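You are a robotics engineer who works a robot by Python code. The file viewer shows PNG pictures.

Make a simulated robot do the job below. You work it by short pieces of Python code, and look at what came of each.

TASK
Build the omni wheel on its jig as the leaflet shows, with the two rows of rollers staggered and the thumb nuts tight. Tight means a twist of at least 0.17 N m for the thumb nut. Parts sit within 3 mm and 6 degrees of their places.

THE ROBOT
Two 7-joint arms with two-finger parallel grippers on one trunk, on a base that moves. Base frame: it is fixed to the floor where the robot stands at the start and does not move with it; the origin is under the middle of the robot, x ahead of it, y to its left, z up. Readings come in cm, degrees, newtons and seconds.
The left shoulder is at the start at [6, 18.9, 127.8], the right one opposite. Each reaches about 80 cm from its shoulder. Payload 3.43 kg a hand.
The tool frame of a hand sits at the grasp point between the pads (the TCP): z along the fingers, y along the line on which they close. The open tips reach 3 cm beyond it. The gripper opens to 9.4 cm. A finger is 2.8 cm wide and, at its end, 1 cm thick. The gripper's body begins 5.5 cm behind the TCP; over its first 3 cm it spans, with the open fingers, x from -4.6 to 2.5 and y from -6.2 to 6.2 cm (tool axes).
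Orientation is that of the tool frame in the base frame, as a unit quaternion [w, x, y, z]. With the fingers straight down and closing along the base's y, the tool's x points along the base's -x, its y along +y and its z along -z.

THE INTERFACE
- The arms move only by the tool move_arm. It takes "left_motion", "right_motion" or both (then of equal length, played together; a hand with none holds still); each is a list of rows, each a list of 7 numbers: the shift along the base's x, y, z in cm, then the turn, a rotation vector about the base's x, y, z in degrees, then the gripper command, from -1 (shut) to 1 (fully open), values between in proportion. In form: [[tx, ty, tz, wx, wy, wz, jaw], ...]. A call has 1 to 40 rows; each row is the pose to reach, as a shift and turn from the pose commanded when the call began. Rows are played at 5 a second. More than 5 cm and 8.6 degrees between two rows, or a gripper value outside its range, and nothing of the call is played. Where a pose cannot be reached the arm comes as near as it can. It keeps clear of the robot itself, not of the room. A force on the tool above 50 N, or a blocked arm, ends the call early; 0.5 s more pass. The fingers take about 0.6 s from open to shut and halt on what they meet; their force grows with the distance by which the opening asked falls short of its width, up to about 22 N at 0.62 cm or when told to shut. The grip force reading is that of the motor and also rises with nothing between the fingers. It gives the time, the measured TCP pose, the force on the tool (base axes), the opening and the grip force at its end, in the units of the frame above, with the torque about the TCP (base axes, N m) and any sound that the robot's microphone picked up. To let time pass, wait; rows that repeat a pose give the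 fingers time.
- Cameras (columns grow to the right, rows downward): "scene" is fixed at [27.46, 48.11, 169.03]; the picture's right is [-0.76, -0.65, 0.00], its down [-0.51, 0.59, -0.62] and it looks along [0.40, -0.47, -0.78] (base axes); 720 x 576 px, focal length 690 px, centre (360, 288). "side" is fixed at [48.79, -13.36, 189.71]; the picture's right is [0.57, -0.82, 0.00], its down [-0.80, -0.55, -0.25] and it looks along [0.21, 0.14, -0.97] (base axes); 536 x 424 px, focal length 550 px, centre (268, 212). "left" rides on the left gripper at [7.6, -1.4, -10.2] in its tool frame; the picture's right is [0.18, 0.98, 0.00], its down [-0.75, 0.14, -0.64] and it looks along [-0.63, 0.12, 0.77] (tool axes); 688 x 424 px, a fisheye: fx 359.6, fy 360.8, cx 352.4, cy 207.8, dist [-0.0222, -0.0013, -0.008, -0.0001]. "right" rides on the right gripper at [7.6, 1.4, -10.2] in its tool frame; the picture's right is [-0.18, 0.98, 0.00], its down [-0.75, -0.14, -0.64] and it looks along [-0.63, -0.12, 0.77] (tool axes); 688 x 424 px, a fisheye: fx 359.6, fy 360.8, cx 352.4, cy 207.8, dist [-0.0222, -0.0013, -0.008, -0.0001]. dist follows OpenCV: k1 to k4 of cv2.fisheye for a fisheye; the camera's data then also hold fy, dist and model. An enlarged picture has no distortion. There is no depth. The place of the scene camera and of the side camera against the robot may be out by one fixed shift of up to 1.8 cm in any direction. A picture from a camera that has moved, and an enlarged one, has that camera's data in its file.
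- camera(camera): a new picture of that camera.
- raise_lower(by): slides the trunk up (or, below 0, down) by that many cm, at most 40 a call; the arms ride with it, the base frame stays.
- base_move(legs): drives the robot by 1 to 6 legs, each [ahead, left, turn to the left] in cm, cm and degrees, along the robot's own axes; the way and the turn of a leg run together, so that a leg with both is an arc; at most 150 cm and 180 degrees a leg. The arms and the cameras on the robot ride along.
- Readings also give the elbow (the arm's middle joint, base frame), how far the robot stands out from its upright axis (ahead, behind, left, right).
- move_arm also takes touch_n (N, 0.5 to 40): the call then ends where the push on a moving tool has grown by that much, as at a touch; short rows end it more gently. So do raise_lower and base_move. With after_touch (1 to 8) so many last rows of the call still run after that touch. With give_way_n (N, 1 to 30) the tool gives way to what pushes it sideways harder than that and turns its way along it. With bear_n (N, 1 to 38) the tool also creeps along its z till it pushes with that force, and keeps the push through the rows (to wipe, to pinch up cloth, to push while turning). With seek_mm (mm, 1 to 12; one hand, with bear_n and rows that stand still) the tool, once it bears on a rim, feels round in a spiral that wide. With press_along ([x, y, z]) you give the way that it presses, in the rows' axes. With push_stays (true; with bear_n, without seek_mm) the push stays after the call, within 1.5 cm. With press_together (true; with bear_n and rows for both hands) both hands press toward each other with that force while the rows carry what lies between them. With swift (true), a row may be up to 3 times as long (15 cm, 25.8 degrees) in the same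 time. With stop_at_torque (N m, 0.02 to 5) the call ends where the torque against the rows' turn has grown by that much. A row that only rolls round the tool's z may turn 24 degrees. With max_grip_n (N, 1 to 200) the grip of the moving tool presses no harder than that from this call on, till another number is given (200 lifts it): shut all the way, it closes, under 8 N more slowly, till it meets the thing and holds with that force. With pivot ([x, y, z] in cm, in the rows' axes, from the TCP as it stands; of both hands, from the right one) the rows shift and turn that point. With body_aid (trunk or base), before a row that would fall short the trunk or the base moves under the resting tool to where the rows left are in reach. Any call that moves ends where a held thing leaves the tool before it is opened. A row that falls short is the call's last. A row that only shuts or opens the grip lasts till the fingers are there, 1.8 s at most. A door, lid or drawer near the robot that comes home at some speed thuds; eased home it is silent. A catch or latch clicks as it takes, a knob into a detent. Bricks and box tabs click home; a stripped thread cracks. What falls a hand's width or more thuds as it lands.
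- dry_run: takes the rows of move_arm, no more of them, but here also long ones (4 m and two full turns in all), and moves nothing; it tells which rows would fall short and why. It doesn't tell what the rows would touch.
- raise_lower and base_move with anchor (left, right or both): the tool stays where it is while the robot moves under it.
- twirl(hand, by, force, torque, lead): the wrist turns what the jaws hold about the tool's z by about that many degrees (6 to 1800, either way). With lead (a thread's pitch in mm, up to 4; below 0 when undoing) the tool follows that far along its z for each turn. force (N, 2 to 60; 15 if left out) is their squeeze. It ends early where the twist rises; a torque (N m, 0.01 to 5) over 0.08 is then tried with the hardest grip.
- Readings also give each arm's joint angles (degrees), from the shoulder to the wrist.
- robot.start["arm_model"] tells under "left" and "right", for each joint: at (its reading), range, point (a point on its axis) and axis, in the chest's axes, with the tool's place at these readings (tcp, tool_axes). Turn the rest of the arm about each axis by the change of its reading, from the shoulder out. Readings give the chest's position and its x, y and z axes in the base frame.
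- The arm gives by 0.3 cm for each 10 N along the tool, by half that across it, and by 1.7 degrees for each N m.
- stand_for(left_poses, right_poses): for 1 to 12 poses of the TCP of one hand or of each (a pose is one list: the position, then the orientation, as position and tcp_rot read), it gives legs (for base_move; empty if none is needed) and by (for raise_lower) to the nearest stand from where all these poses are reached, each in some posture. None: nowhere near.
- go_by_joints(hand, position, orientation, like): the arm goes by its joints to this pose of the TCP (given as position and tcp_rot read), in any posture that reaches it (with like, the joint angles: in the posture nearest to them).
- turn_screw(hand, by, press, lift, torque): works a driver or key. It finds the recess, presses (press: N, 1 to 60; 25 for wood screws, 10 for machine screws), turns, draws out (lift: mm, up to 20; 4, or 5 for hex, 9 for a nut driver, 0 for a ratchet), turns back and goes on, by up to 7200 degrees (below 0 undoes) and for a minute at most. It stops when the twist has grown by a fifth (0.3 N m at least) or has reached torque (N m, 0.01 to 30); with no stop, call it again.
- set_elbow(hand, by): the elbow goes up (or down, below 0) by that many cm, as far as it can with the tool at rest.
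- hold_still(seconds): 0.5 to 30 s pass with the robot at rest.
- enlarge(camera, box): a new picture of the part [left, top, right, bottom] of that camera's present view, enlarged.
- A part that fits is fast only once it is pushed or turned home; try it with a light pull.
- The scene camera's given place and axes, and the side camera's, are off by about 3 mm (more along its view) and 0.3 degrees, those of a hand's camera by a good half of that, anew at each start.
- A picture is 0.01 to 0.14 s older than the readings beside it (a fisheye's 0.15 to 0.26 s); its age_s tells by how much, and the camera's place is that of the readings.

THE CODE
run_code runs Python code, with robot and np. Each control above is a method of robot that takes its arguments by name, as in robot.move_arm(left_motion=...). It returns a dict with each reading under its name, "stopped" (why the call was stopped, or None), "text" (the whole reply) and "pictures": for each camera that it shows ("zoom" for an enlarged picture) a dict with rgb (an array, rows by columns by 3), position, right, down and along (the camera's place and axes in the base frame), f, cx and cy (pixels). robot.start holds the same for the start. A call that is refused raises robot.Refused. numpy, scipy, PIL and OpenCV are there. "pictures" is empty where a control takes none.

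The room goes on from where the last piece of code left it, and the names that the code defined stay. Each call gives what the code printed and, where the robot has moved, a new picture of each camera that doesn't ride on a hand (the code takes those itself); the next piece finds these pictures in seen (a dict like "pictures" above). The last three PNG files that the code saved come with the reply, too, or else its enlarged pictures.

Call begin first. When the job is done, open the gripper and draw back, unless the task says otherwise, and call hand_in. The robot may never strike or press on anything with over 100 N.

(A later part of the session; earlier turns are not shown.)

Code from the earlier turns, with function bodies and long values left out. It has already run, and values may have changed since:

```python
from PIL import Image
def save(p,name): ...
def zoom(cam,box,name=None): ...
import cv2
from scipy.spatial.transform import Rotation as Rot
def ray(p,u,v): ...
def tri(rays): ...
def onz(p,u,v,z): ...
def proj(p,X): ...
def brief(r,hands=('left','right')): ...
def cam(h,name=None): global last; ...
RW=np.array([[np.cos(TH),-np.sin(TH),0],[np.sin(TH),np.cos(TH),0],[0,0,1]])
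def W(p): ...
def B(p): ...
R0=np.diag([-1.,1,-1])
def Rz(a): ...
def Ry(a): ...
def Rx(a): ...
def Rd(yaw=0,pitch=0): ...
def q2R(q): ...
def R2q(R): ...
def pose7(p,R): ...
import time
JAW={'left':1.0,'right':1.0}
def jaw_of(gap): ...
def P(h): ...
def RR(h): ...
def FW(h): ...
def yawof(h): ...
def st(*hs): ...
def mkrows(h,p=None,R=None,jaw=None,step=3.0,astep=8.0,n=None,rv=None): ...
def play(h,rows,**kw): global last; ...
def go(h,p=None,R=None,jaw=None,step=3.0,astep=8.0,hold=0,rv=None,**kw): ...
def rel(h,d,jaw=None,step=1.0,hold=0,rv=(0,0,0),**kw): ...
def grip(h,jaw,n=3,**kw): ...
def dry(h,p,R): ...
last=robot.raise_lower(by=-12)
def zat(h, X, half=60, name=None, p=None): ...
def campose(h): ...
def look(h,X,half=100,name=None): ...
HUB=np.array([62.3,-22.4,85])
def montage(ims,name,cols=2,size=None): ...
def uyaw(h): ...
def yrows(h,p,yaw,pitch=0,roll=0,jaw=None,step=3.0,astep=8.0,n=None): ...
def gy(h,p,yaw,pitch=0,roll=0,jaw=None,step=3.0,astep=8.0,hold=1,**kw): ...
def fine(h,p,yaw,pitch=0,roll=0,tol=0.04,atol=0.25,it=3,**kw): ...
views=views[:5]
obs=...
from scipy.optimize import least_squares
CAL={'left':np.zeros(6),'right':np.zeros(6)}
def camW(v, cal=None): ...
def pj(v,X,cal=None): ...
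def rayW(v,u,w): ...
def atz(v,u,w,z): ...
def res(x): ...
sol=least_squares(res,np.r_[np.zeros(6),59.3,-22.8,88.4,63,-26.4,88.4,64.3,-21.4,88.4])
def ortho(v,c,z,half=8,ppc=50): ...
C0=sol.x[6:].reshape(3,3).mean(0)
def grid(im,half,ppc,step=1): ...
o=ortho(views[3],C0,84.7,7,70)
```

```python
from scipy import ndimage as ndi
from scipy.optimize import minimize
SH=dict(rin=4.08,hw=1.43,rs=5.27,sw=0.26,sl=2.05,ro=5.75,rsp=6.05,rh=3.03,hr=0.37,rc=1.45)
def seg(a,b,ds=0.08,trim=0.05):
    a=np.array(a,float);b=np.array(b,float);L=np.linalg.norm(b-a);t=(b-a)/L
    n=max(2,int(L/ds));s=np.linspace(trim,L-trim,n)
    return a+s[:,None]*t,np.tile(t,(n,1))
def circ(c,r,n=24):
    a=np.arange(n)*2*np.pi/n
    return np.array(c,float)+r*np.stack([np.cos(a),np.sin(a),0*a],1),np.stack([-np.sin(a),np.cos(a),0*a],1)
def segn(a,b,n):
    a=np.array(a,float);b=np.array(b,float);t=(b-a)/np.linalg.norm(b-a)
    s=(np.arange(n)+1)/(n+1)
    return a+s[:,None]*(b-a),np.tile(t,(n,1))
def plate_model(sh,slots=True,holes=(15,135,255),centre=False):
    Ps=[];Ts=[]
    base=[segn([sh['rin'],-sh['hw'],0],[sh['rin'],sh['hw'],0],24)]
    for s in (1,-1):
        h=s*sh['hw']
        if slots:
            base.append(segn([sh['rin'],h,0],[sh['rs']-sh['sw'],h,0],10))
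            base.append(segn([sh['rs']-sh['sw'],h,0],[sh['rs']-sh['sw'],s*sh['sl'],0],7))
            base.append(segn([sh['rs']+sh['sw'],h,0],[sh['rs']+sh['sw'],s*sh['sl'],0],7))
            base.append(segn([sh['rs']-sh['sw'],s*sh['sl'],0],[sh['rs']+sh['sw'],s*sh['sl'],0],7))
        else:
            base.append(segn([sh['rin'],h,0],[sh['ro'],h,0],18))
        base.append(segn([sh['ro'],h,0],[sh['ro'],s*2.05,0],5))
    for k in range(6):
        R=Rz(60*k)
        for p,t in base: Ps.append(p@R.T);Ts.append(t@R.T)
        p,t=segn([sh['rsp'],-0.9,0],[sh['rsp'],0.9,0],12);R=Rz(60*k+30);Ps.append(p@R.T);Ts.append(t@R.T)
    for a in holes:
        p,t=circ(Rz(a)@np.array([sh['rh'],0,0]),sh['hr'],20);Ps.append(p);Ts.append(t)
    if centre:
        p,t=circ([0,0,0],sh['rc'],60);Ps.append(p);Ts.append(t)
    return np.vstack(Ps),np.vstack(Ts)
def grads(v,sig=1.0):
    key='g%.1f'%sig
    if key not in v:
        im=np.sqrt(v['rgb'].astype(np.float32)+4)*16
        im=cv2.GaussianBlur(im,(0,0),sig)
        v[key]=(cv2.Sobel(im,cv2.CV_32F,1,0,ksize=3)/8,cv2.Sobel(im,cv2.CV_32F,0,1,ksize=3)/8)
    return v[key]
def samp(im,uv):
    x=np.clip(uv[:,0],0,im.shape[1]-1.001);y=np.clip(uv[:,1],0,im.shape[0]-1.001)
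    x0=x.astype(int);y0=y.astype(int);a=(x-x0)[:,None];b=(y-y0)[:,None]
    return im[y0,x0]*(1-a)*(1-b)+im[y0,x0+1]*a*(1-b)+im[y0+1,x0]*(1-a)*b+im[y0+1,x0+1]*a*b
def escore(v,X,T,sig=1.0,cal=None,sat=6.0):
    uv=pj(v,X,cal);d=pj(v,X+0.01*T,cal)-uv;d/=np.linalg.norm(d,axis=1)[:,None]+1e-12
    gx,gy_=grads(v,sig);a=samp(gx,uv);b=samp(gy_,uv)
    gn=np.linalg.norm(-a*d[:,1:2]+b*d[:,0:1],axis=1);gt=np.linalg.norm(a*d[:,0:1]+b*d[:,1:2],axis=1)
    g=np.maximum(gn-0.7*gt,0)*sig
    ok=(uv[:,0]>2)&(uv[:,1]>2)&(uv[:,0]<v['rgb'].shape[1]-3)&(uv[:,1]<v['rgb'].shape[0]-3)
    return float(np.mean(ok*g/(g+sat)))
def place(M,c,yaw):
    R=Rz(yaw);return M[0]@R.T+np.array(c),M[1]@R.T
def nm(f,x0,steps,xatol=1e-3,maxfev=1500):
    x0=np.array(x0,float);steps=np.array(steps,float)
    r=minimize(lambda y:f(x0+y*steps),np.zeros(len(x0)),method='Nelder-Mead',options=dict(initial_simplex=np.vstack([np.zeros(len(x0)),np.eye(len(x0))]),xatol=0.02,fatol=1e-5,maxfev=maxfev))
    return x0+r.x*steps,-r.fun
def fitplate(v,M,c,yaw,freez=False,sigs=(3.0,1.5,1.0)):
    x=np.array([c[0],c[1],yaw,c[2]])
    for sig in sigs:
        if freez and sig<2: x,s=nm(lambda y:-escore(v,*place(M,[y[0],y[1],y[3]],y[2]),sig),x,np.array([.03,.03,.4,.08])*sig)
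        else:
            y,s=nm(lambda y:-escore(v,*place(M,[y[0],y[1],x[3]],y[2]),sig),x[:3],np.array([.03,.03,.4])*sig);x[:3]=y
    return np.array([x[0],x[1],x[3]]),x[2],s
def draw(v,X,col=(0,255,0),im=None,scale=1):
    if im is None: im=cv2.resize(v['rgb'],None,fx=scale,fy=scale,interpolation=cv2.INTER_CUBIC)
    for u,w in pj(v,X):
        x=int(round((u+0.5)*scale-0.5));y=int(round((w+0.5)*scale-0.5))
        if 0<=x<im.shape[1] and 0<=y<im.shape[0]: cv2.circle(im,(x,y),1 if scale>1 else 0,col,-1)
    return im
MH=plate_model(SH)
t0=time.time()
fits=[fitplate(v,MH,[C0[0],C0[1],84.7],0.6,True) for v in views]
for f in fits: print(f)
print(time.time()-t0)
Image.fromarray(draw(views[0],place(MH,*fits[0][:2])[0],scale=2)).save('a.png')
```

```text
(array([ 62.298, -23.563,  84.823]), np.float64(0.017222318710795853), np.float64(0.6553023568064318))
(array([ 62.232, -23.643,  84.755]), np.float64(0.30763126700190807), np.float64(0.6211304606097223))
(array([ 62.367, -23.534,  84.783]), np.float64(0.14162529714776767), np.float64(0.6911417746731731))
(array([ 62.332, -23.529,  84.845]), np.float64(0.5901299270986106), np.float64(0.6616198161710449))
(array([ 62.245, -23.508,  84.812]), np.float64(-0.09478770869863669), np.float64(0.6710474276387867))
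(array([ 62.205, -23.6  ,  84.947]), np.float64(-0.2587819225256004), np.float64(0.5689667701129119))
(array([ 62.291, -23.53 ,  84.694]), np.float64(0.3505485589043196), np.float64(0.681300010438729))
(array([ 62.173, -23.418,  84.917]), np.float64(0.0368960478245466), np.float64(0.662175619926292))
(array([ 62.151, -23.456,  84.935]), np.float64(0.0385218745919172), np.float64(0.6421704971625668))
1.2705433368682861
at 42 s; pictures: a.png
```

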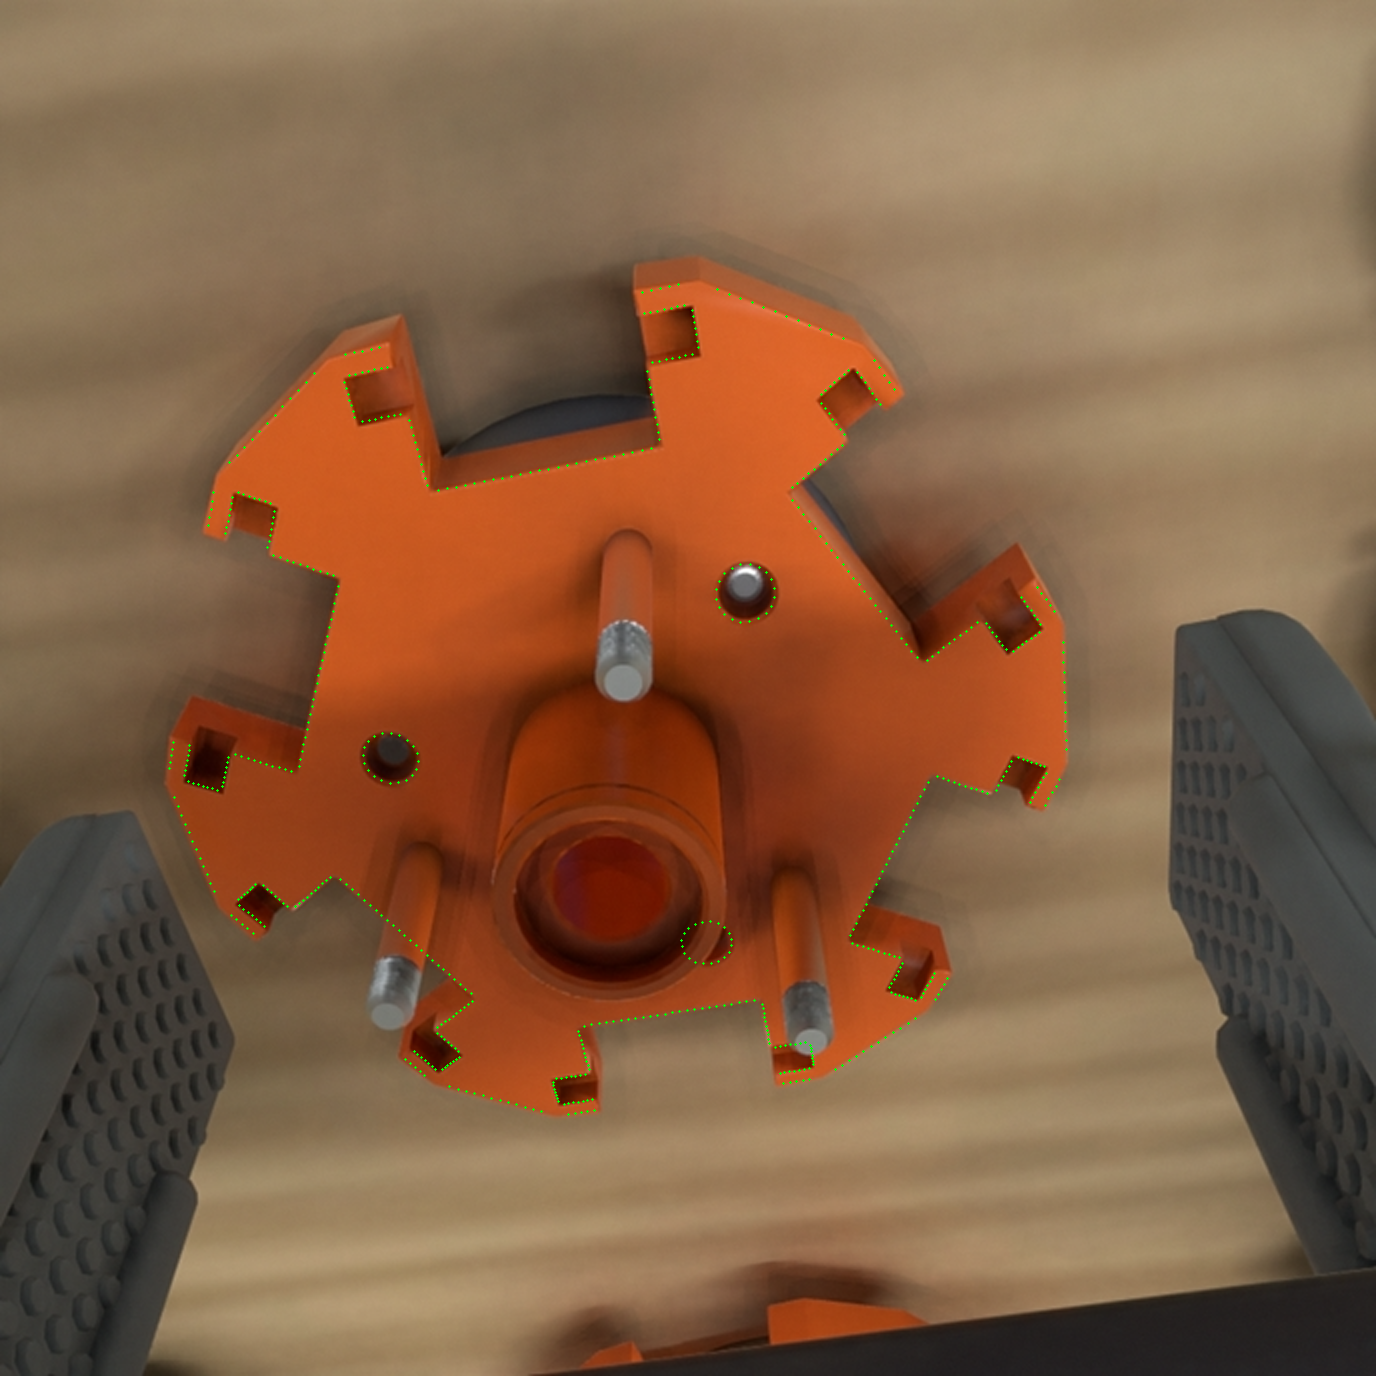

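```python
HUB=np.array([62.26,-23.53,84.8])
def try_view(h,pos,yaw,pitch,roll,lst,X=None,half=130):
    rows=yrows(h,pos,yaw,pitch,roll)
    t=robot.dry_run(**{h+'_motion':rows})['text']
    if 'every row' not in t: print('skip',pos,yaw,pitch,roll,t[:150]);return
    gy(h,pos,yaw,pitch,roll,hold=2);st(h)
    lst.append(look(h,HUB if X is None else X,half))
for a in (([62,-25,97],-45,0,0),([62,-28,97],0,0,25),([62,-21,97],0,0,-20),([58,-23.5,96],0,-20,0),([62,-23.5,98],0,15,0),([62,-30,102],0,0,0),([62,-17,102],0,0,0),([60,-23.5,110],0,0,0)):
    try_view('right',*a,views)
gy('right',[60,-52,104],0)
viewsL=[]
gy('left',[62,-15,102],0)
for a in (([60,-23.5,94],0,0,0),([60.5,-25,94],45,0,0),([62.3,-25.5,94],90,0,0),([60.5,-22,94],-45,0,0),([62.3,-21.3,94],-90,0,0),([64,-22,94],-135,0,0),([62,-22,97],-45,0,0),([62,-19,97],0,0,-25),([62,-26,97],0,0,20),([58,-23.5,96],0,-20,0),([62,-23.5,98],0,15,0),([62,-30,102],0,0,0),([62,-17,102],0,0,0),([60,-23.5,110],0,0,0)):
    try_view('left',*a,viewsL)
montage([v['rgb'] for v in views[9:]],'a.png',4,344);montage([v['rgb'] for v in viewsL],'b.png',4,344)
```

```text
right t 44.1 P [ 62.078 -24.94   96.98 ] ypr [-45.128   0.294   0.29 ] F [-0.873  0.24  -0.3  ] M [-0.004 -0.009  0.   ] gap 9.38 gf 0.1 J [-27.6, 26.5, 14.5, 115.3, 0.9, 23.3, 71.8] stop None
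right t 46.4 P [ 62.051 -27.954  97.05 ] ypr [-0.274 -0.199 24.64 ] F [-0.372  0.148  0.6  ] M [-0.006  0.013  0.   ] gap 9.38 gf 0.1 J [-8.2, 8.6, 45.8, 103.8, 56.1, 29.9, -43.1] stop None
right t 48.2 P [ 61.911 -21.032  96.95 ] ypr [  0.019   0.32  -19.995] F [ 0.242 -0.204  0.8  ] M [ 0.005  0.041 -0.01 ] gap 9.38 gf 0.0 J [-41.5, 34.5, 16.9, 97.6, -20.3, 46.4, 57.4] stop None
right t 49.6 P [ 58.056 -23.416  96.01 ] ypr [ -0.163 -20.066   0.055] F [-0.073 -0.724 -0.6  ] M [0.007 0.019 0.01 ] gap 9.38 gf 0.0 J [-42.2, -4.6, 59.1, 105.9, -72.2, 14.0, 112.1] stop None
right t 51.2 P [ 61.923 -23.437  97.98 ] ypr [-0.156 14.924  0.267] F [-0.13  -0.056 -0.7  ] M [ 0.006 -0.013 -0.03 ] gap 9.38 gf 0.0 J [-25.9, 44.1, -8.4, 114.8, 9.9, 43.4, 17.9] stop None
right t 52.4 P [ 62.093 -30.231 102.02 ] ypr [ 0.2    0.268 -0.181] F [0.983 0.577 0.   ] M [ 0.009 -0.004  0.   ] gap 9.38 gf 0.1 J [-19.4, 28.3, -6.7, 130.6, -0.2, 28.0, 19.3] stop None
right t 54.1 P [ 62.014 -17.069 102.07 ] ypr [ 0.088  0.022 -0.113] F [-0.352 -0.613  0.9  ] M [-0.059  0.013  0.03 ] gap 9.38 gf 0.0 J [-38.5, 36.2, -8.0, 116.0, -0.1, 35.7, 38.4] stop None
right t 55.6 P [ 59.904 -23.236 109.77 ] ypr [0.088 0.    0.   ] F [-0.075  0.353  0.2  ] M [-0.024 -0.033  0.01 ] gap 9.38 gf 0.1 J [-32.0, 20.4, -10.1, 125.1, 0.0, 44.5, 31.8] stop None
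left t 62.6 P [ 60.103 -23.52   94.14 ] ypr [-0.138 -0.515  0.252] F [ 1.095  0.318 -0.6  ] M [-0.019  0.007  0.01 ] gap 9.4 gf 0.1 J [-35.7, 20.3, 36.5, 99.8, -0.8, 23.1, 36.5] stop None
left t 64.6 P [ 60.396 -25.164  93.88 ] ypr [45.299  0.126 -0.191] F [-0.947  0.054 -0.1  ] M [-0.015  0.017  0.01 ] gap 9.4 gf 0.0 J [-36.9, 22.4, 35.5, 97.2, 0.6, 24.7, 81.7] stop None
left t 66.3 P [ 62.32  -25.252  94.01 ] ypr [89.903  0.064  0.095] F [-0.13  -0.056  0.1  ] M [-0.009  0.004 -0.03 ] gap 9.4 gf 0.0 J [-35.6, 25.0, 33.8, 93.7, 0.3, 27.4, 125.3] stop None
left t 70.2 P [ 60.515 -22.188  93.99 ] ypr [-45.129   0.112  -0.023] F [-0.724  0.073 -0.7  ] M [0.017 0.015 0.   ] gap 9.4 gf 0.0 J [-33.1, 19.8, 36.8, 100.3, 0.0, 23.2, -11.8] stop None
left t 71.9 P [ 62.381 -21.176  94.15 ] ypr [-89.684   0.126  -0.223] F [-0.484  0.408 -0.7  ] M [0.015 0.037 0.02 ] gap 9.4 gf 0.0 J [-30.3, 21.3, 35.9, 98.2, 0.0, 24.7, -59.1] stop None
left t 73.6 P [ 63.963 -22.15   93.87 ] ypr [-135.21    -0.033   -0.159] F [0.036 0.631 0.1  ] M [ 0.02 -0.03 -0.02] gap 9.4 gf 0.0 J [-30.1, 24.3, 34.4, 94.3, 0.2, 27.0, -105.1] stop None
left t 76.7 P [ 61.964 -21.817  96.99 ] ypr [-44.769   0.069   0.337] F [-1.094 -0.856  0.   ] M [0.007 0.019 0.02 ] gap 9.4 gf 0.0 J [-31.6, 17.6, 33.9, 99.7, -0.6, 28.6, -12.5] stop None
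left t 79.1 P [ 62.063 -18.972  97.05 ] ypr [  0.014  -0.478 -25.137] F [-0.372  0.148 -0.2  ] M [ 0.    0.   -0.01] gap 9.4 gf 0.1 J [-13.3, 7.1, 48.5, 101.3, 57.9, 29.0, -39.6] stop None
left t 80.9 P [ 61.829 -26.025  97.06 ] ypr [ 0.358  0.305 20.116] F [ 0.798  0.113 -0.7  ] M [-0.048 -0.013  0.01 ] gap 9.4 gf 0.1 J [-44.5, 37.0, 16.2, 92.5, -18.3, 50.3, 58.5] stop None
left t 82.6 P [ 58.075 -23.638  95.98 ] ypr [ -0.266 -19.898  -0.134] F [ 0.132 -1.021 -0.6  ] M [-0.011  0.026  0.02 ] gap 9.4 gf 0.0 J [-46.3, 1.7, 53.3, 105.0, -68.7, 15.3, 112.4] stop None
left t 84.7 P [ 62.084 -23.436  97.94 ] ypr [-0.067 14.496  0.078] F [0.797 0.651 0.   ] M [ 0.007 -0.035  0.02 ] gap 9.4 gf 0.0 J [-29.6, 42.5, -2.8, 108.8, 10.1, 44.6, 21.7] stop None
left t 85.9 P [ 62.101 -29.911 101.97 ] ypr [0.088 0.113 0.022] F [ 0.186 -0.074  0.5  ] M [-0.019  0.007 -0.03 ] gap 9.4 gf 0.0 J [-41.2, 36.6, -4.3, 109.5, 0.2, 38.2, 41.2] stop None
left t 87.5 P [ 61.895 -17.043 102.05 ] ypr [ 0.088  0.134 -0.091] F [0.109 1.356 0.7  ] M [ 0.    0.   -0.01] gap 9.4 gf 0.0 J [-24.4, 25.1, 0.6, 124.9, 0.4, 29.5, 24.2] stop None
left t 89.0 P [ 59.856 -23.464 110.1  ] ypr [ 0.088 -0.022  0.113] F [-0.539 -0.001 -0.3  ] M [-0.035  0.046  0.01 ] gap 9.4 gf 0.1 J [-35.7, 19.6, -5.1, 119.2, -0.1, 46.3, 35.9] stop None
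at 89 s; pictures: scene, side, a.png, b.png
```

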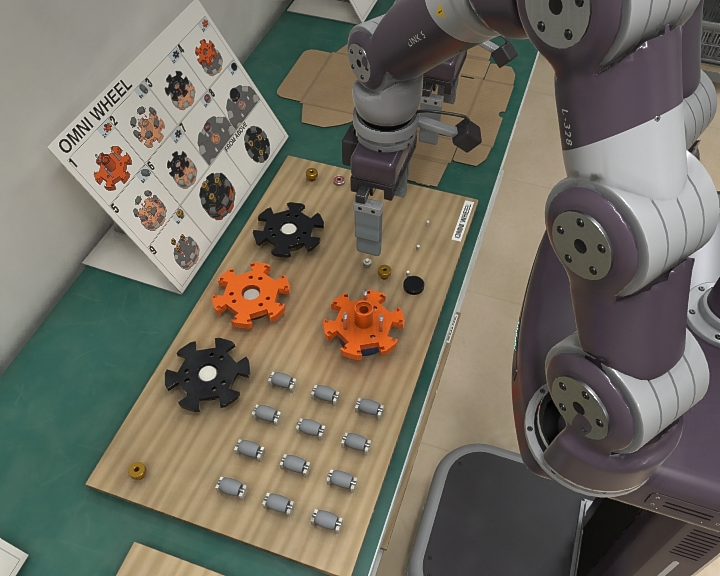

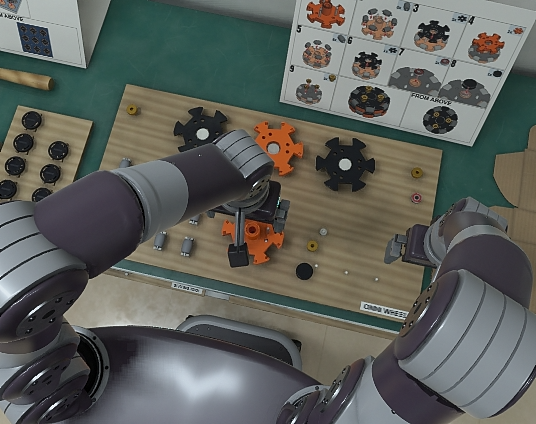

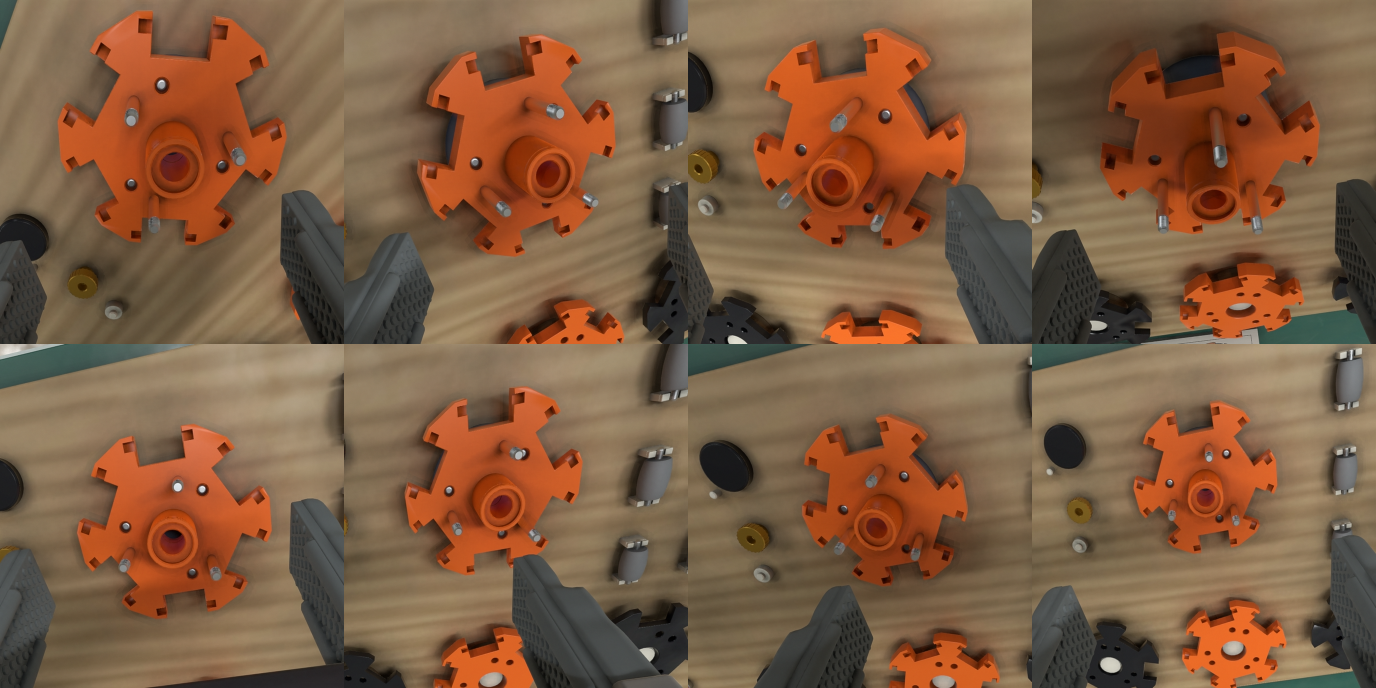

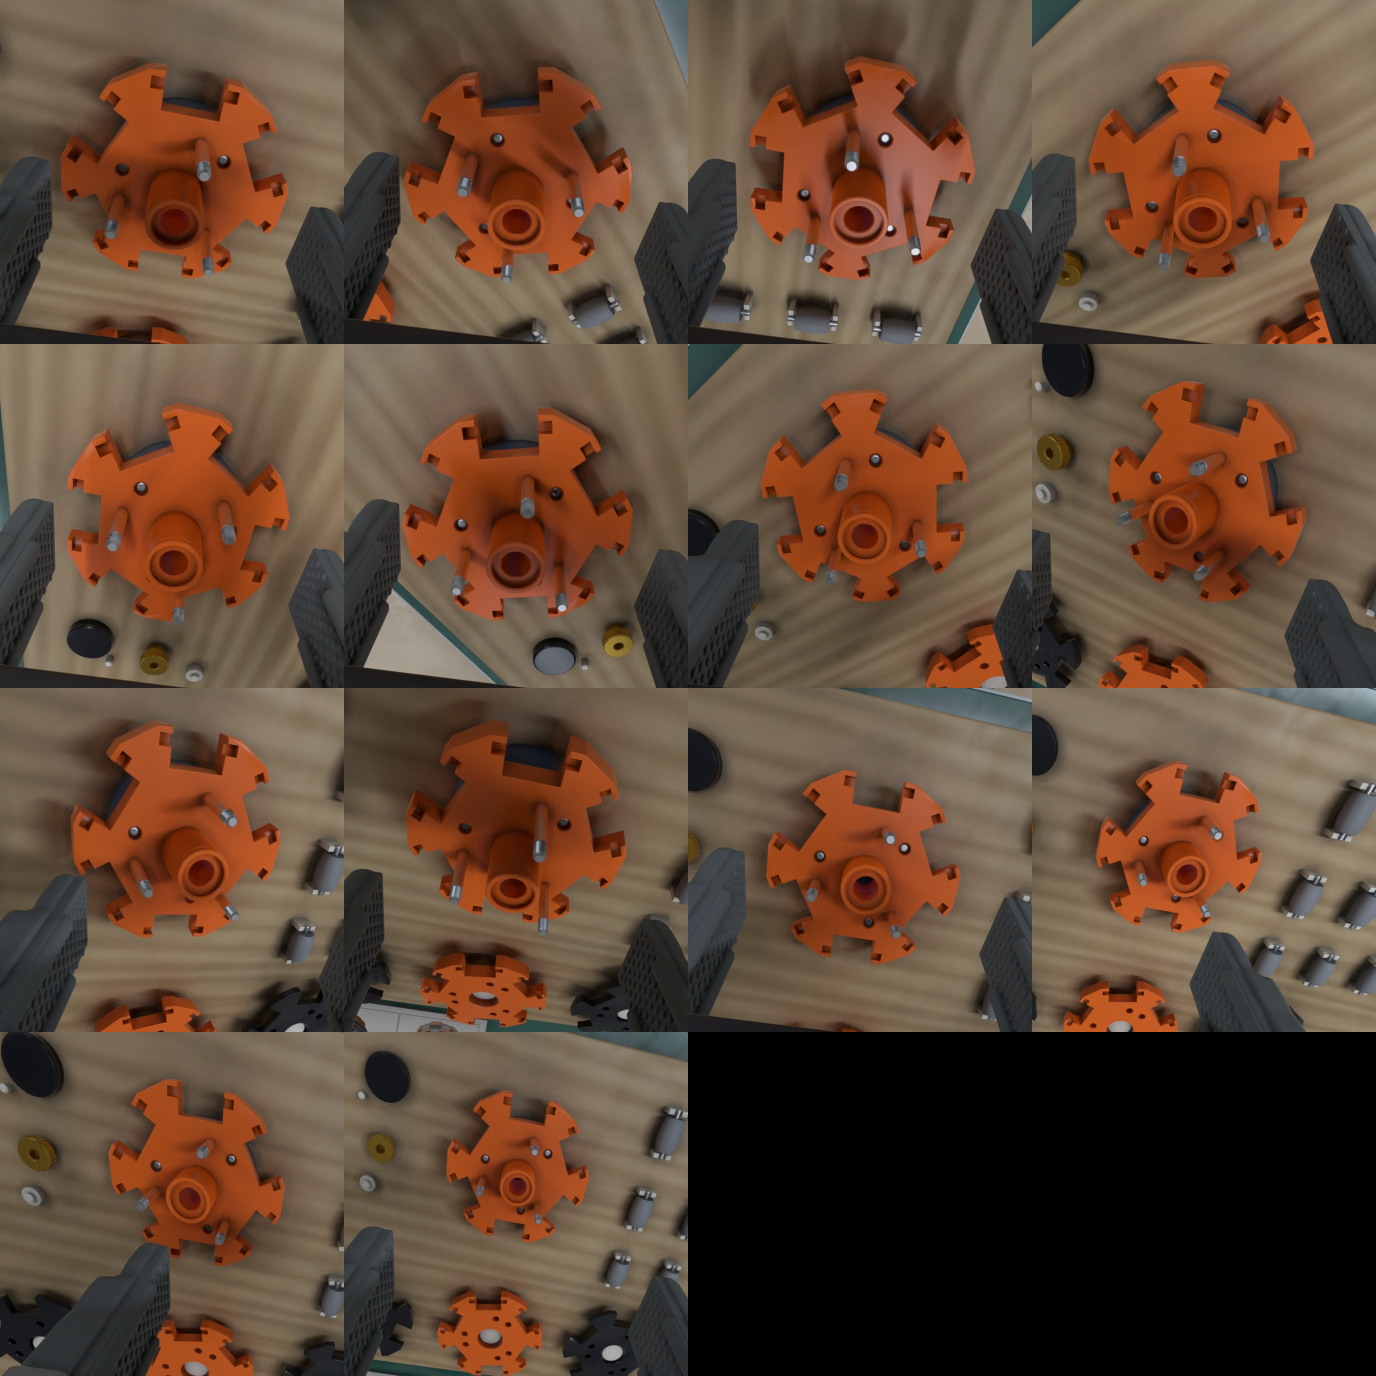

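```python
def hub_model(sh):
    Pm,Tm=plate_model(sh);Ps=[Pm];Ts=[Tm]
    for a in (45,165,285):
        p,t=circ(Rz(a)@np.array([sh['rh'],0,sh['sz']]),sh['sr'],24);Ps.append(p);Ts.append(t)
    p,t=circ([0,0,sh['hz']],sh['hri'],60);Ps.append(p);Ts.append(t)
    return np.vstack(Ps),np.vstack(Ts)
def place6(M,x):
    R=Rz(x[3])@Ry(x[4])@Rx(x[5]);return M[0]@R.T+x[:3],M[1]@R.T
def coarse(v,M,c,yaw,rng=0.45,ds=0.09,sig=2.5):
    best=max(((escore(v,*place(M,[c[0]+a,c[1]+b,c[2]],yaw),sig),a,b) for a in np.arange(-rng,rng+1e-6,ds) for b in np.arange(-rng,rng+1e-6,ds)))
    return np.array([c[0]+best[1],c[1]+best[2],c[2]])
allv=views+viewsL
X6=[]
for v in allv:
    c=coarse(v,MH,HUB,0.2);c,y,s=fitplate(v,MH,c,0.2,True);X6.append(np.r_[c,y,0,0]);print(v['hand'],c,round(y,2),round(s,3))
SH.update(sz=3.75,sr=0.19,hz=3.2,hri=1.12)
# hub ring height and radius, stud height
def ringscore(hz,r): 
    M=circ([0,0,hz],r,60);return np.mean([escore(v,*place6(M,x),1.5) for v,x in zip(allv,X6)])
G=[(ringscore(hz,r),hz,r) for hz in np.arange(2.5,4.0,0.05) for r in np.arange(0.6,1.5,0.04)]
G.sort(reverse=True);print(np.array(G[:25]))
```

```text
right [ 62.298 -23.563  84.822] 0.01 0.655
right [ 62.232 -23.643  84.754] 0.31 0.621
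right [ 62.367 -23.534  84.783] 0.14 0.691
right [ 62.333 -23.529  84.846] 0.59 0.662
right [ 62.246 -23.508  84.812] -0.1 0.671
right [ 62.205 -23.6    84.947] -0.26 0.569
right [ 62.29  -23.53   84.696] 0.35 0.681
right [ 62.173 -23.418  84.917] 0.04 0.662
right [ 62.152 -23.456  84.935] 0.04 0.642
right [ 62.075 -23.339  84.92 ] 0.38 0.7
right [ 62.238 -23.59   84.811] 0.04 0.688
right [ 62.205 -23.623  84.893] -0.02 0.679
right [ 62.416 -23.455  84.766] 0.01 0.591
right [ 62.221 -23.482  84.804] 0.12 0.717
right [ 62.245 -23.614  84.527] 0.02 0.686
right [ 62.068 -23.737  84.809] -0.08 0.688
right [ 62.111 -23.667  84.733] 0.08 0.717
left [ 62.167 -23.324  84.704] -0.1 0.662
left [ 62.312 -23.263  84.714] -0.15 0.665
left [ 62.339 -23.281  84.746] 0.19 0.713
left [ 62.168 -23.415  84.724] -0.24 0.666
left [ 61.99  -23.396  84.821] -0.29 0.627
left [ 62.011 -23.38   84.764] -0.58 0.677
left [ 62.221 -23.379  84.594] -0.02 0.677
left [ 62.275 -23.621  84.738] -0.04 0.664
left [ 62.225 -23.37   84.769] -0.17 0.679
left [ 62.279 -23.402  84.825] -0.18 0.614
left [ 62.269 -23.264  84.646] -0.02 0.703
left [ 62.224 -23.34   84.483] -0.1 0.714
left [ 62.291 -23.495  84.713] -0.14 0.673
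left [ 62.221 -23.379  84.551] -0.06 0.711
[[0.714 2.95  0.72 ]
 [0.707 2.9   0.72 ]
 [0.701 2.95  0.68 ]
 [0.69  3.    0.72 ]
 [0.69  2.9   0.68 ]
 [0.676 3.    0.68 ]
 [0.675 3.3   1.16 ]
 [0.665 3.35  1.16 ]
 [0.662 2.85  0.72 ]
 [0.659 3.25  1.16 ]
 [0.643 3.05  0.72 ]
 [0.639 2.85  0.68 ]
 [0.636 3.4   1.16 ]
 [0.619 3.3   1.2  ]
 [0.618 3.35  1.12 ]
 [0.617 2.95  0.76 ]
 [0.616 3.3   1.12 ]
 [0.616 3.35  1.2  ]
 [0.613 3.05  0.68 ]
 [0.612 3.2   1.16 ]
 [0.606 3.    0.76 ]
 [0.602 3.25  1.2  ]
 [0.601 3.4   1.2  ]
 [0.6   2.9   0.76 ]
 [0.599 3.1   1.24 ]]
at 89 s; pictures: none, as the robot has not moved
```

```python
SH.update(hz=3.32,hri=1.16)
t0=time.time()
def fit6(v,M,x,sigs=(1.5,1.0)):
    for sig in sigs:
        for rep in range(2):
            x,s=nm(lambda y:-escore(v,*place6(M,y),sig),x,np.array([.02,.02,.05,.3,.4,.4])*sig)
    return x,s
for it in range(2):
    MHB=hub_model(SH)
    out=[fit6(v,MHB,x) for v,x in zip(allv,X6)];X6=[o[0] for o in out]
    for k in ['rin','hw','rs','sw','sl','ro','rsp','rh','hr','sz','sr','hz','hri']:
        cand=SH[k]+np.arange(-0.05,0.051,0.01)
        sc=[]
        for c in cand:
            M=hub_model({**SH,k:c});sc.append(np.mean([escore(v,*place6(M,x),1.0) for v,x in zip(allv[::2],X6[::2])]))
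        SH[k]=float(round(cand[int(np.argmax(sc))],3))
    print(SH,np.mean([o[1] for o in out]),time.time()-t0)
print(np.array(X6))
```

```text
{'rin': 4.09, 'hw': 1.43, 'rs': 5.25, 'sw': 0.27, 'sl': 2.05, 'ro': 5.78, 'rsp': 6.06, 'rh': 3.04, 'hr': 0.35, 'rc': 1.45, 'sz': 3.79, 'sr': 0.2, 'hz': 3.27, 'hri': 1.15} 0.6690032461712072 8.822359561920166
{'rin': 4.09, 'hw': 1.43, 'rs': 5.25, 'sw': 0.27, 'sl': 2.05, 'ro': 5.78, 'rsp': 6.06, 'rh': 3.03, 'hr': 0.34, 'rc': 1.45, 'sz': 3.79, 'sr': 0.2, 'hz': 3.27, 'hri': 1.15} 0.6844874803872519 16.67294144630432
[[ 62.298 -23.557  84.835  -0.108   0.234  -0.585]
 [ 62.225 -23.638  84.77    0.152  -0.26   -0.733]
 [ 62.358 -23.533  84.783  -0.004  -0.794  -0.11 ]
 [ 62.329 -23.536  84.854   0.454  -0.588   0.425]
 [ 62.253 -23.514  84.834  -0.247  -0.06    0.873]
 [ 62.201 -23.589  84.956  -0.63    0.147  -1.231]
 [ 62.282 -23.519  84.725   0.218   0.38   -0.69 ]
 [ 62.173 -23.409  84.939  -0.129   0.586  -0.259]
 [ 62.156 -23.453  84.944  -0.153   0.658   0.199]
 [ 62.075 -23.331  84.945   0.308   0.569  -0.319]
 [ 62.222 -23.603  84.866  -0.037   0.183  -0.784]
 [ 62.204 -23.624  84.896  -0.115   0.187  -0.331]
 [ 62.393 -23.453  84.799  -0.243   0.328  -0.664]
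 [ 62.219 -23.474  84.809   0.078   0.017  -0.687]
 [ 62.232 -23.615  84.589  -0.103   0.099  -1.082]
 [ 62.068 -23.732  84.815  -0.167   0.151  -0.45 ]
 [ 62.101 -23.66   84.773  -0.049   0.217  -0.748]
 [ 62.163 -23.326  84.722  -0.082   0.204   0.035]
 [ 62.309 -23.269  84.733  -0.119   0.164  -0.069]
 [ 62.34  -23.28   84.743   0.206   0.045   0.012]
 [ 62.158 -23.41   84.753  -0.233   0.207   0.156]
 [ 61.99  -23.387  84.852  -0.236  -0.127   0.295]
 [ 62.016 -23.378  84.781  -0.619   0.053   0.271]
 [ 62.213 -23.371  84.624   0.005   0.161   0.204]
 [ 62.269 -23.618  84.759  -0.061   0.1     0.082]
 [ 62.223 -23.372  84.776  -0.168   0.171  -0.089]
 [ 62.277 -23.396  84.832  -0.116   0.138   0.058]
 [ 62.265 -23.264  84.675   0.011   0.17    0.002]
 [ 62.215 -23.35   84.523  -0.082   0.279  -0.178]
 [ 62.281 -23.489  84.753  -0.122   0.147   0.242]
 [ 62.204 -23.379  84.623  -0.08    0.38   -0.15 ]]
at 89 s; pictures: none, as the robot has not moved
```

```python
TC=[]
for v,x in zip(allv,X6):
    o,M=camW(v);R=Rz(x[3])@Ry(x[4])@Rx(x[5]);TC.append(((x[:3]-o)@M,M.T@R))
def he(x,out=False):
    cal={'right':x[0:6],'left':x[6:12]};s=x[12];c=x[13:16];Ro=Rz(x[16])@Ry(x[17])@Rx(x[18]);dl=x[19:22]
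    E=[]
    for v,(t,R) in zip(allv,TC):
        o,M=camW(v,cal[v['hand']])
        if v['hand']=='left': o=o+dl
        E.append(np.r_[(o+M@t*s-c),Rot.from_matrix(M@R@Ro.T).as_rotvec(degrees=True)])
    E=np.array(E)
    if out: return E
    return np.r_[(E/np.array([.05,.05,.05,.15,.15,.15])).ravel(),x[0:3]/.3,x[3:6]/.4,x[6:9]/.3,x[9:12]/.4,x[17:19]/0.2,dl/0.1]
sol=least_squares(he,np.r_[np.zeros(12),1,HUB,0,0,0,0,0,0])
x=sol.x;print(x[:6],x[6:12],x[12],x[13:19],x[19:]);E=he(x,True);print(E);print(E.std(0))
cov=np.linalg.inv(sol.jac.T@sol.jac);print(np.sqrt(np.diag(cov)))
```

```text
[-0.111  0.116 -0.017 -0.135  0.064  0.185] [ 0.075 -0.013 -0.037 -0.181  0.063 -0.057] 0.98966683129184 [ 62.266 -23.477  85.012  -0.027   0.001   0.045] [ 0.092 -0.163  0.006]
[[ 0.08  -0.03  -0.036  0.104  0.027 -0.055]
 [-0.038 -0.09  -0.104 -0.114  0.113  0.199]
 [ 0.05  -0.001 -0.08   0.052 -0.062  0.05 ]
 [ 0.004 -0.042  0.001  0.006  0.076  0.508]
 [-0.057 -0.091 -0.023  0.077 -0.19  -0.197]
 [-0.069 -0.055  0.096 -0.541 -0.053 -0.575]
 [ 0.085  0.089 -0.085 -0.002  0.174  0.273]
 [-0.034  0.07   0.076  0.071 -0.079 -0.081]
 [-0.066 -0.015  0.085 -0.046 -0.078 -0.102]
 [-0.084  0.124  0.117  0.004 -0.1    0.357]
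 [ 0.042 -0.113  0.048 -0.096 -0.016 -0.069]
 [ 0.02  -0.026  0.052  0.359  0.002  0.002]
 [ 0.138  0.099 -0.024 -0.029  0.123  0.063]
 [ 0.05   0.086 -0.029 -0.017 -0.19  -0.064]
 [ 0.06  -0.062 -0.106 -0.392 -0.103 -0.054]
 [-0.096 -0.047 -0.056  0.24  -0.052 -0.113]
 [-0.063  0.062  0.072 -0.058  0.014  0.005]
 [-0.101  0.068 -0.035  0.034  0.027  0.029]
 [ 0.008  0.036 -0.021  0.043  0.072 -0.008]
 [ 0.084 -0.052 -0.012  0.143  0.088  0.317]
 [-0.022  0.025 -0.001  0.019  0.05  -0.122]
 [-0.099  0.017  0.097  0.075 -0.175 -0.125]
 [-0.032 -0.06   0.023  0.071  0.143 -0.507]
 [ 0.052  0.06  -0.099  0.066  0.004  0.115]
 [ 0.032 -0.118 -0.021  0.081 -0.024  0.117]
 [-0.012 -0.062  0.068 -0.088 -0.023 -0.123]
 [-0.05  -0.002  0.061  0.025 -0.039  0.006]
 [ 0.073  0.137 -0.025  0.022 -0.006  0.107]
 [-0.013 -0.019 -0.147 -0.177  0.103  0.029]
 [ 0.066 -0.021  0.075  0.242 -0.029 -0.011]
 [-0.008  0.032  0.038 -0.15   0.203  0.031]]
[0.063 0.069 0.069 0.166 0.099 0.21 ]
[0.028 0.044 0.058 0.04  0.077 0.087 0.03  0.045 0.059 0.044 0.079 0.089 0.002 0.015 0.015 0.061 0.108 0.034 0.034 0.023 0.023 0.07 ]
at 89 s; pictures: none, as the robot has not moved
```

```python
CAL['right']=x[:6].copy();CAL['left']=x[6:12].copy()
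for k in SH: SH[k]=round(SH[k]*0.9897,3)
SH.update(rs=5.2,rin=4.05,rh=3.0,rsp=6.0)
print(SH)
MH=plate_model(SH);MHB=hub_model(SH)
HUBH={'right':np.array([62.27,-23.48,85.0]),'left':np.array([62.17,-23.31,85.0])}
HUB=HUBH['right']
rv_=[]
R13=np.array([57.4,-11.4,82.8])
for a in (([57.4,-11.4,91],0,0,0),([57.4,-10,91],-90,0,0),([55,-11.4,91],0,0,0)):
    try_view('left',*a,rv_,R13,60)
montage([v['rgb'] for v in rv_],'a.png',2)
z=zoom('scene',[300,330,440,470],'b.png')
```

```text
{'rin': 4.05, 'hw': 1.415, 'rs': 5.2, 'sw': 0.267, 'sl': 2.029, 'ro': 5.72, 'rsp': 6.0, 'rh': 3.0, 'hr': 0.336, 'rc': 1.435, 'sz': 3.751, 'sr': 0.198, 'hz': 3.236, 'hri': 1.138}
left t 91.2 P [ 57.539 -11.435  90.93 ] ypr [0.088 0.    0.   ] F [0.575 0.094 0.4  ] M [ 0.006 -0.013  0.01 ] gap 9.4 gf 0.0 J [-17.5, 33.4, 15.5, 130.1, -1.0, 0.9, 18.7] stop None
left t 94.4 P [57.429 -9.982 90.97 ] ypr [-90.256  -0.129  -0.189] F [0.26  0.112 0.4  ] M [-0.006  0.013 -0.03 ] gap 9.4 gf 0.1 J [-14.5, 34.9, 12.4, 132.8, -45.3, -0.1, -30.2] stop None
left t 97.2 P [ 55.021 -11.38   91.16 ] ypr [-0.136  0.295  0.29 ] F [-0.575 -0.094 -0.3  ] M [-0.009  0.004  0.01 ] gap 9.4 gf 0.1 J [-19.2, 20.2, 34.8, 123.5, -2.0, 1.7, 21.3] stop None
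at 97 s; pictures: scene, side, a.png, b.png
```

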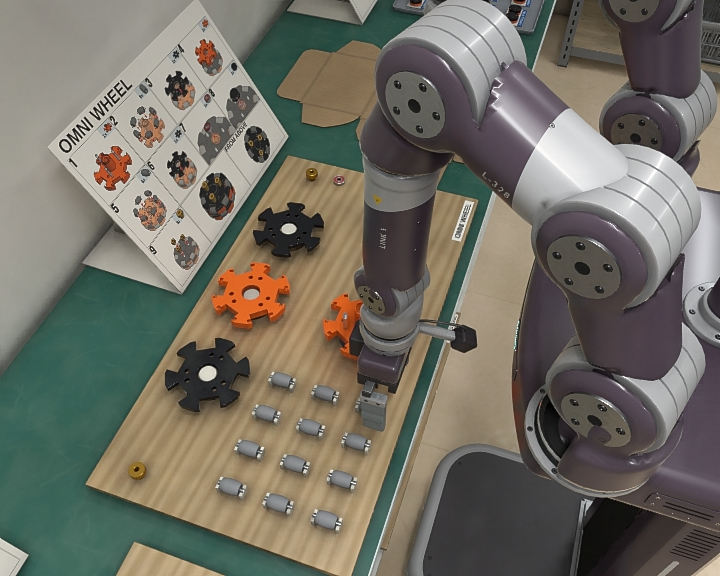

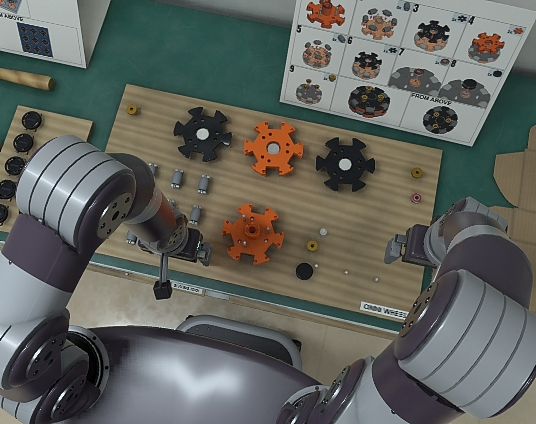

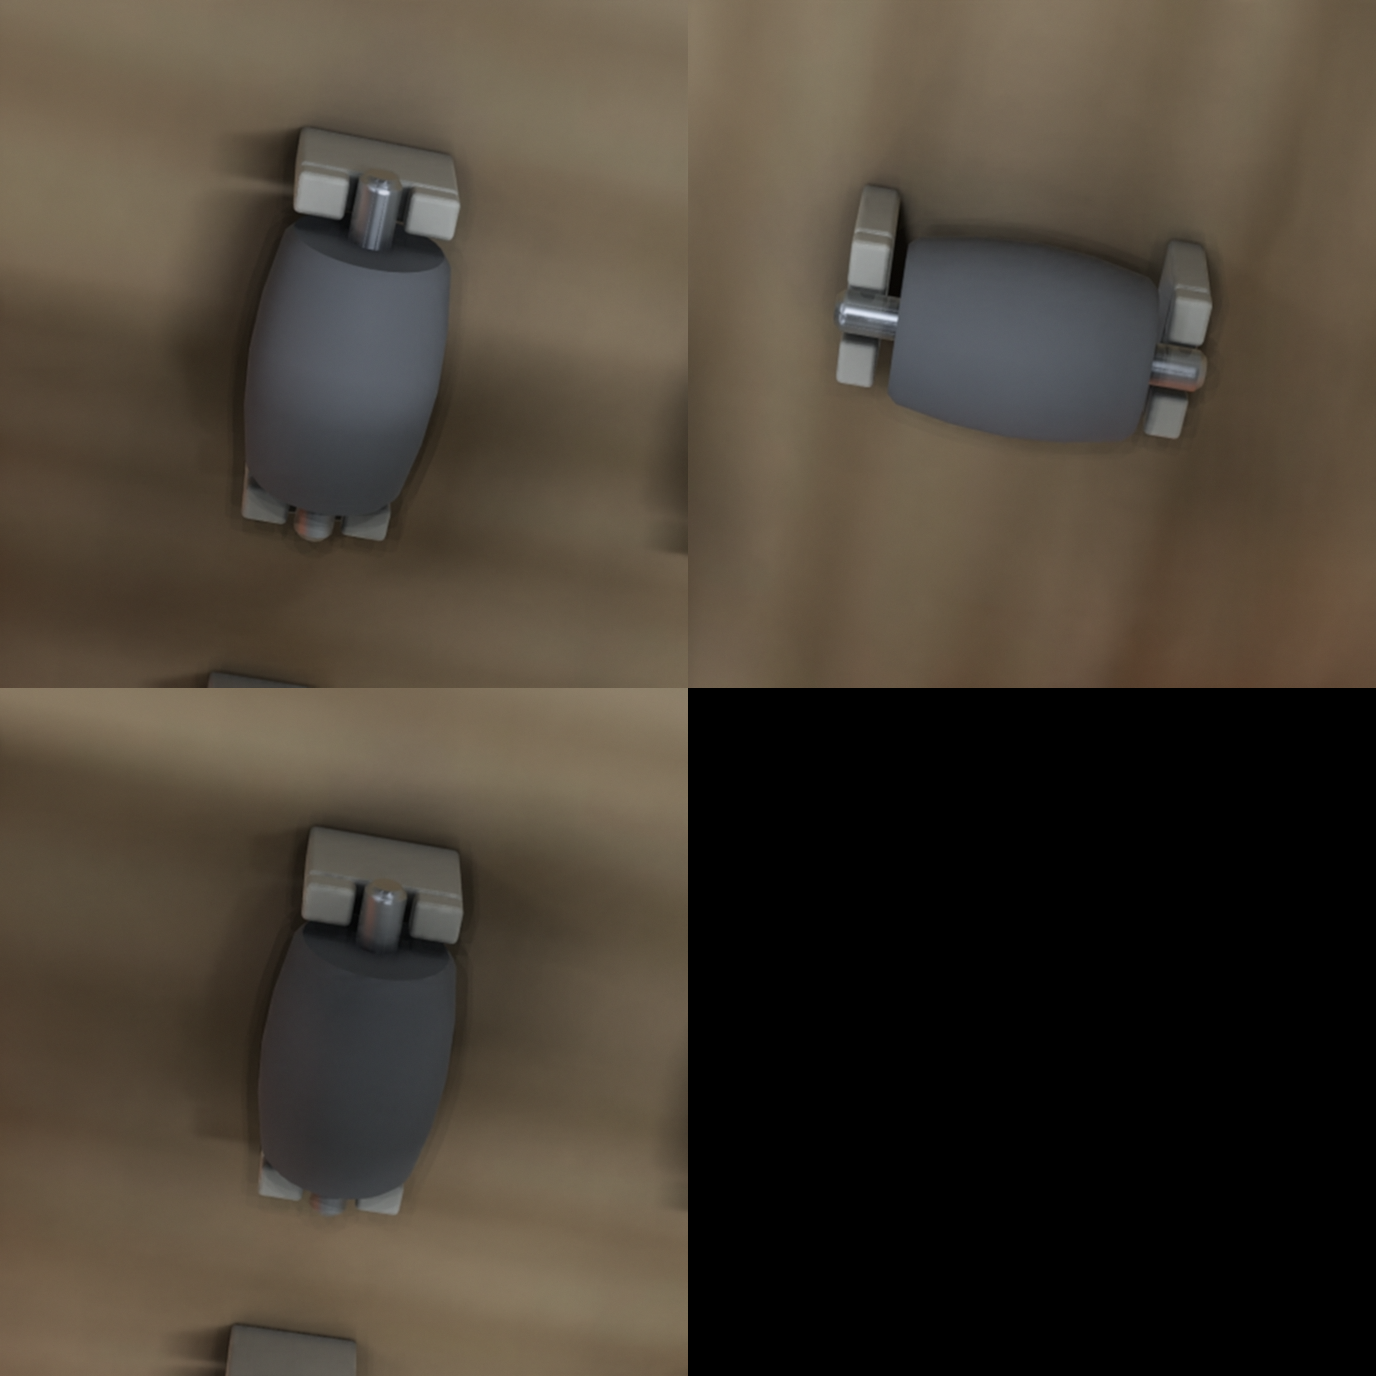

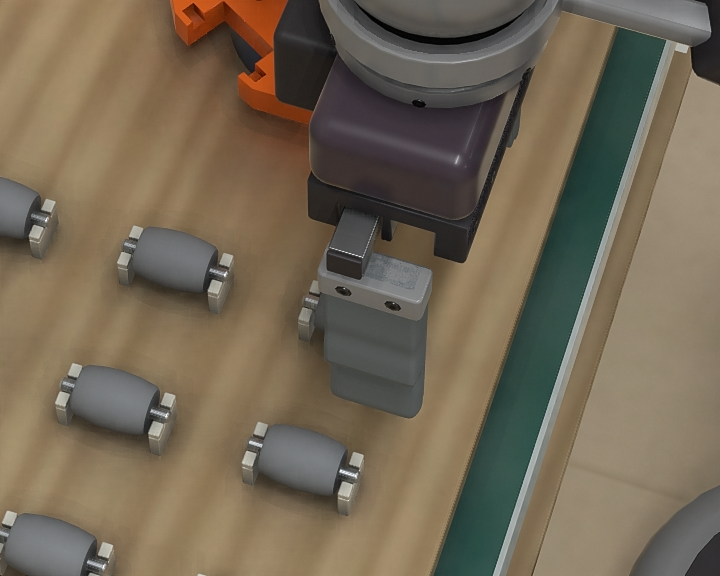

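```python
RS=dict(R0=1.0,R1=0.8,L=1.3,ra=0.2,La=1.9)
def roller_model(v,c,ax,rs=None,sides=True):
    rs=rs or RS
    o,_=camW(v);ax=np.array(ax,float);ax/=np.linalg.norm(ax)
    d=o-c;da=d@ax;dp=d-da*ax;D=np.linalg.norm(dp);e1=dp/D;e2=np.cross(ax,e1)
    Ps=[];Ts=[]
    def sil(s,r,dr):
        ct=np.clip((r+dr*(da-s))/D,-1,1);sn=np.sqrt(1-ct**2)
        for sg in (1,-1):
            p=c+s[:,None]*ax+r[:,None]*(ct[:,None]*e1+sg*sn[:,None]*e2)
            t=np.gradient(p,axis=0);Ps.append(p);Ts.append(t/np.linalg.norm(t,axis=1)[:,None])
    k=(rs['R0']-rs['R1'])/rs['L']**2
    s=np.linspace(-rs['L']+0.05,rs['L']-0.05,30)
    if sides: sil(s,rs['R0']-k*s**2,-2*k*s)
    for sg in (1,-1):
        facing=sg*(da-sg*rs['L'])>0
        a=np.linspace(-1.3,1.3,30)
        p=c+sg*rs['L']*ax+rs['R1']*(np.cos(a)[:,None]*e1+np.sin(a)[:,None]*e2)
        Ps.append(p);Ts.append(-np.sin(a)[:,None]*e1+np.cos(a)[:,None]*e2)
        s0=rs['L']+0.08+(0 if facing else rs['R1']*abs(da-sg*rs['L'])/D)
        if s0<rs['La']-0.15:
            s=sg*np.linspace(s0,rs['La']-0.08,8);sil(s,np.full(8,rs['ra']),np.zeros(8))
    return np.vstack(Ps),np.vstack(Ts)
print(tri([rayW(rv_[1],148,313),rayW(rv_[0],381,183),rayW(rv_[2],386,202)]))
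c,_=tri([rayW(rv_[1],335,341),rayW(rv_[0],347,368),rayW(rv_[2],358,366)]);print(c)
print(atz(rv_[1],148,313,c[2]),atz(rv_[1],519,371,c[2]))
def f(y):
    rs=dict(R0=y[9],R1=y[10],L=y[11],ra=0.2,La=1.9)
    return -np.mean([escore(v,*roller_model(v,y[3*i:3*i+3],[1,0,0],rs),sig) for i,v in enumerate(rv_)])+2*np.sum((y[:9].reshape(3,3)-y[:9].reshape(3,3).mean(0))**2)
y=np.r_[c,c,c,1.0,0.8,1.3]
for sig in (6,3,2,2):
    y,s=nm(f,y,np.full(12,0.01*sig),maxfev=1500);print(y,s)
RS.update(R0=y[9],R1=y[10],L=y[11])
montage([draw(v,roller_model(v,y[3*i:3*i+3],[1,0,0])[0]) for i,v in enumerate(rv_)],'a.png',2)
print('board',tri([rayW(rv_[0],303,128),rayW(rv_[2],313,139)]), tri([rayW(rv_[0],455,156),rayW(rv_[2],459,163),rayW(rv_[1],180,186)]))
print('cradle top',tri([rayW(rv_[0],433,218),rayW(rv_[2],436,235),rayW(rv_[1],182,267)]))
```

```text
(array([ 55.308, -11.132,  82.649]), [0.011006458842922558, 0.04318537320455128, 0.04842951203290262])
[ 57.258 -11.098  82.572]
[ 55.296 -11.162  82.572] [ 59.265 -11.092  82.572]
[ 57.337 -11.077  82.407  57.335 -11.114  82.408  57.336 -11.141  82.4     1.025   0.801   1.377] 0.6087332041381514
[ 57.326 -11.081  82.437  57.331 -11.113  82.441  57.34  -11.151  82.428   1.026   0.811   1.376] 0.5748808194869649
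[ 57.324 -11.081  82.449  57.327 -11.104  82.454  57.351 -11.155  82.456   1.023   0.81    1.384] 0.5339975545275191
[ 57.324 -11.081  82.45   57.327 -11.103  82.456  57.35  -11.155  82.457   1.023   0.809   1.383] 0.5340009245654923
board (array([ 55.321, -11.926,  81.359]), [0.039912996724570084, 0.039912996724572034]) (array([ 55.389, -10.314,  81.144]), [0.06956857052427691, 0.04446571078636876, 0.037791338088842746])
cradle top (array([ 55.574, -10.561,  82.628]), [0.05489575248791912, 0.04628906664615124, 0.014267193868935647])
at 97 s; pictures: a.png
```

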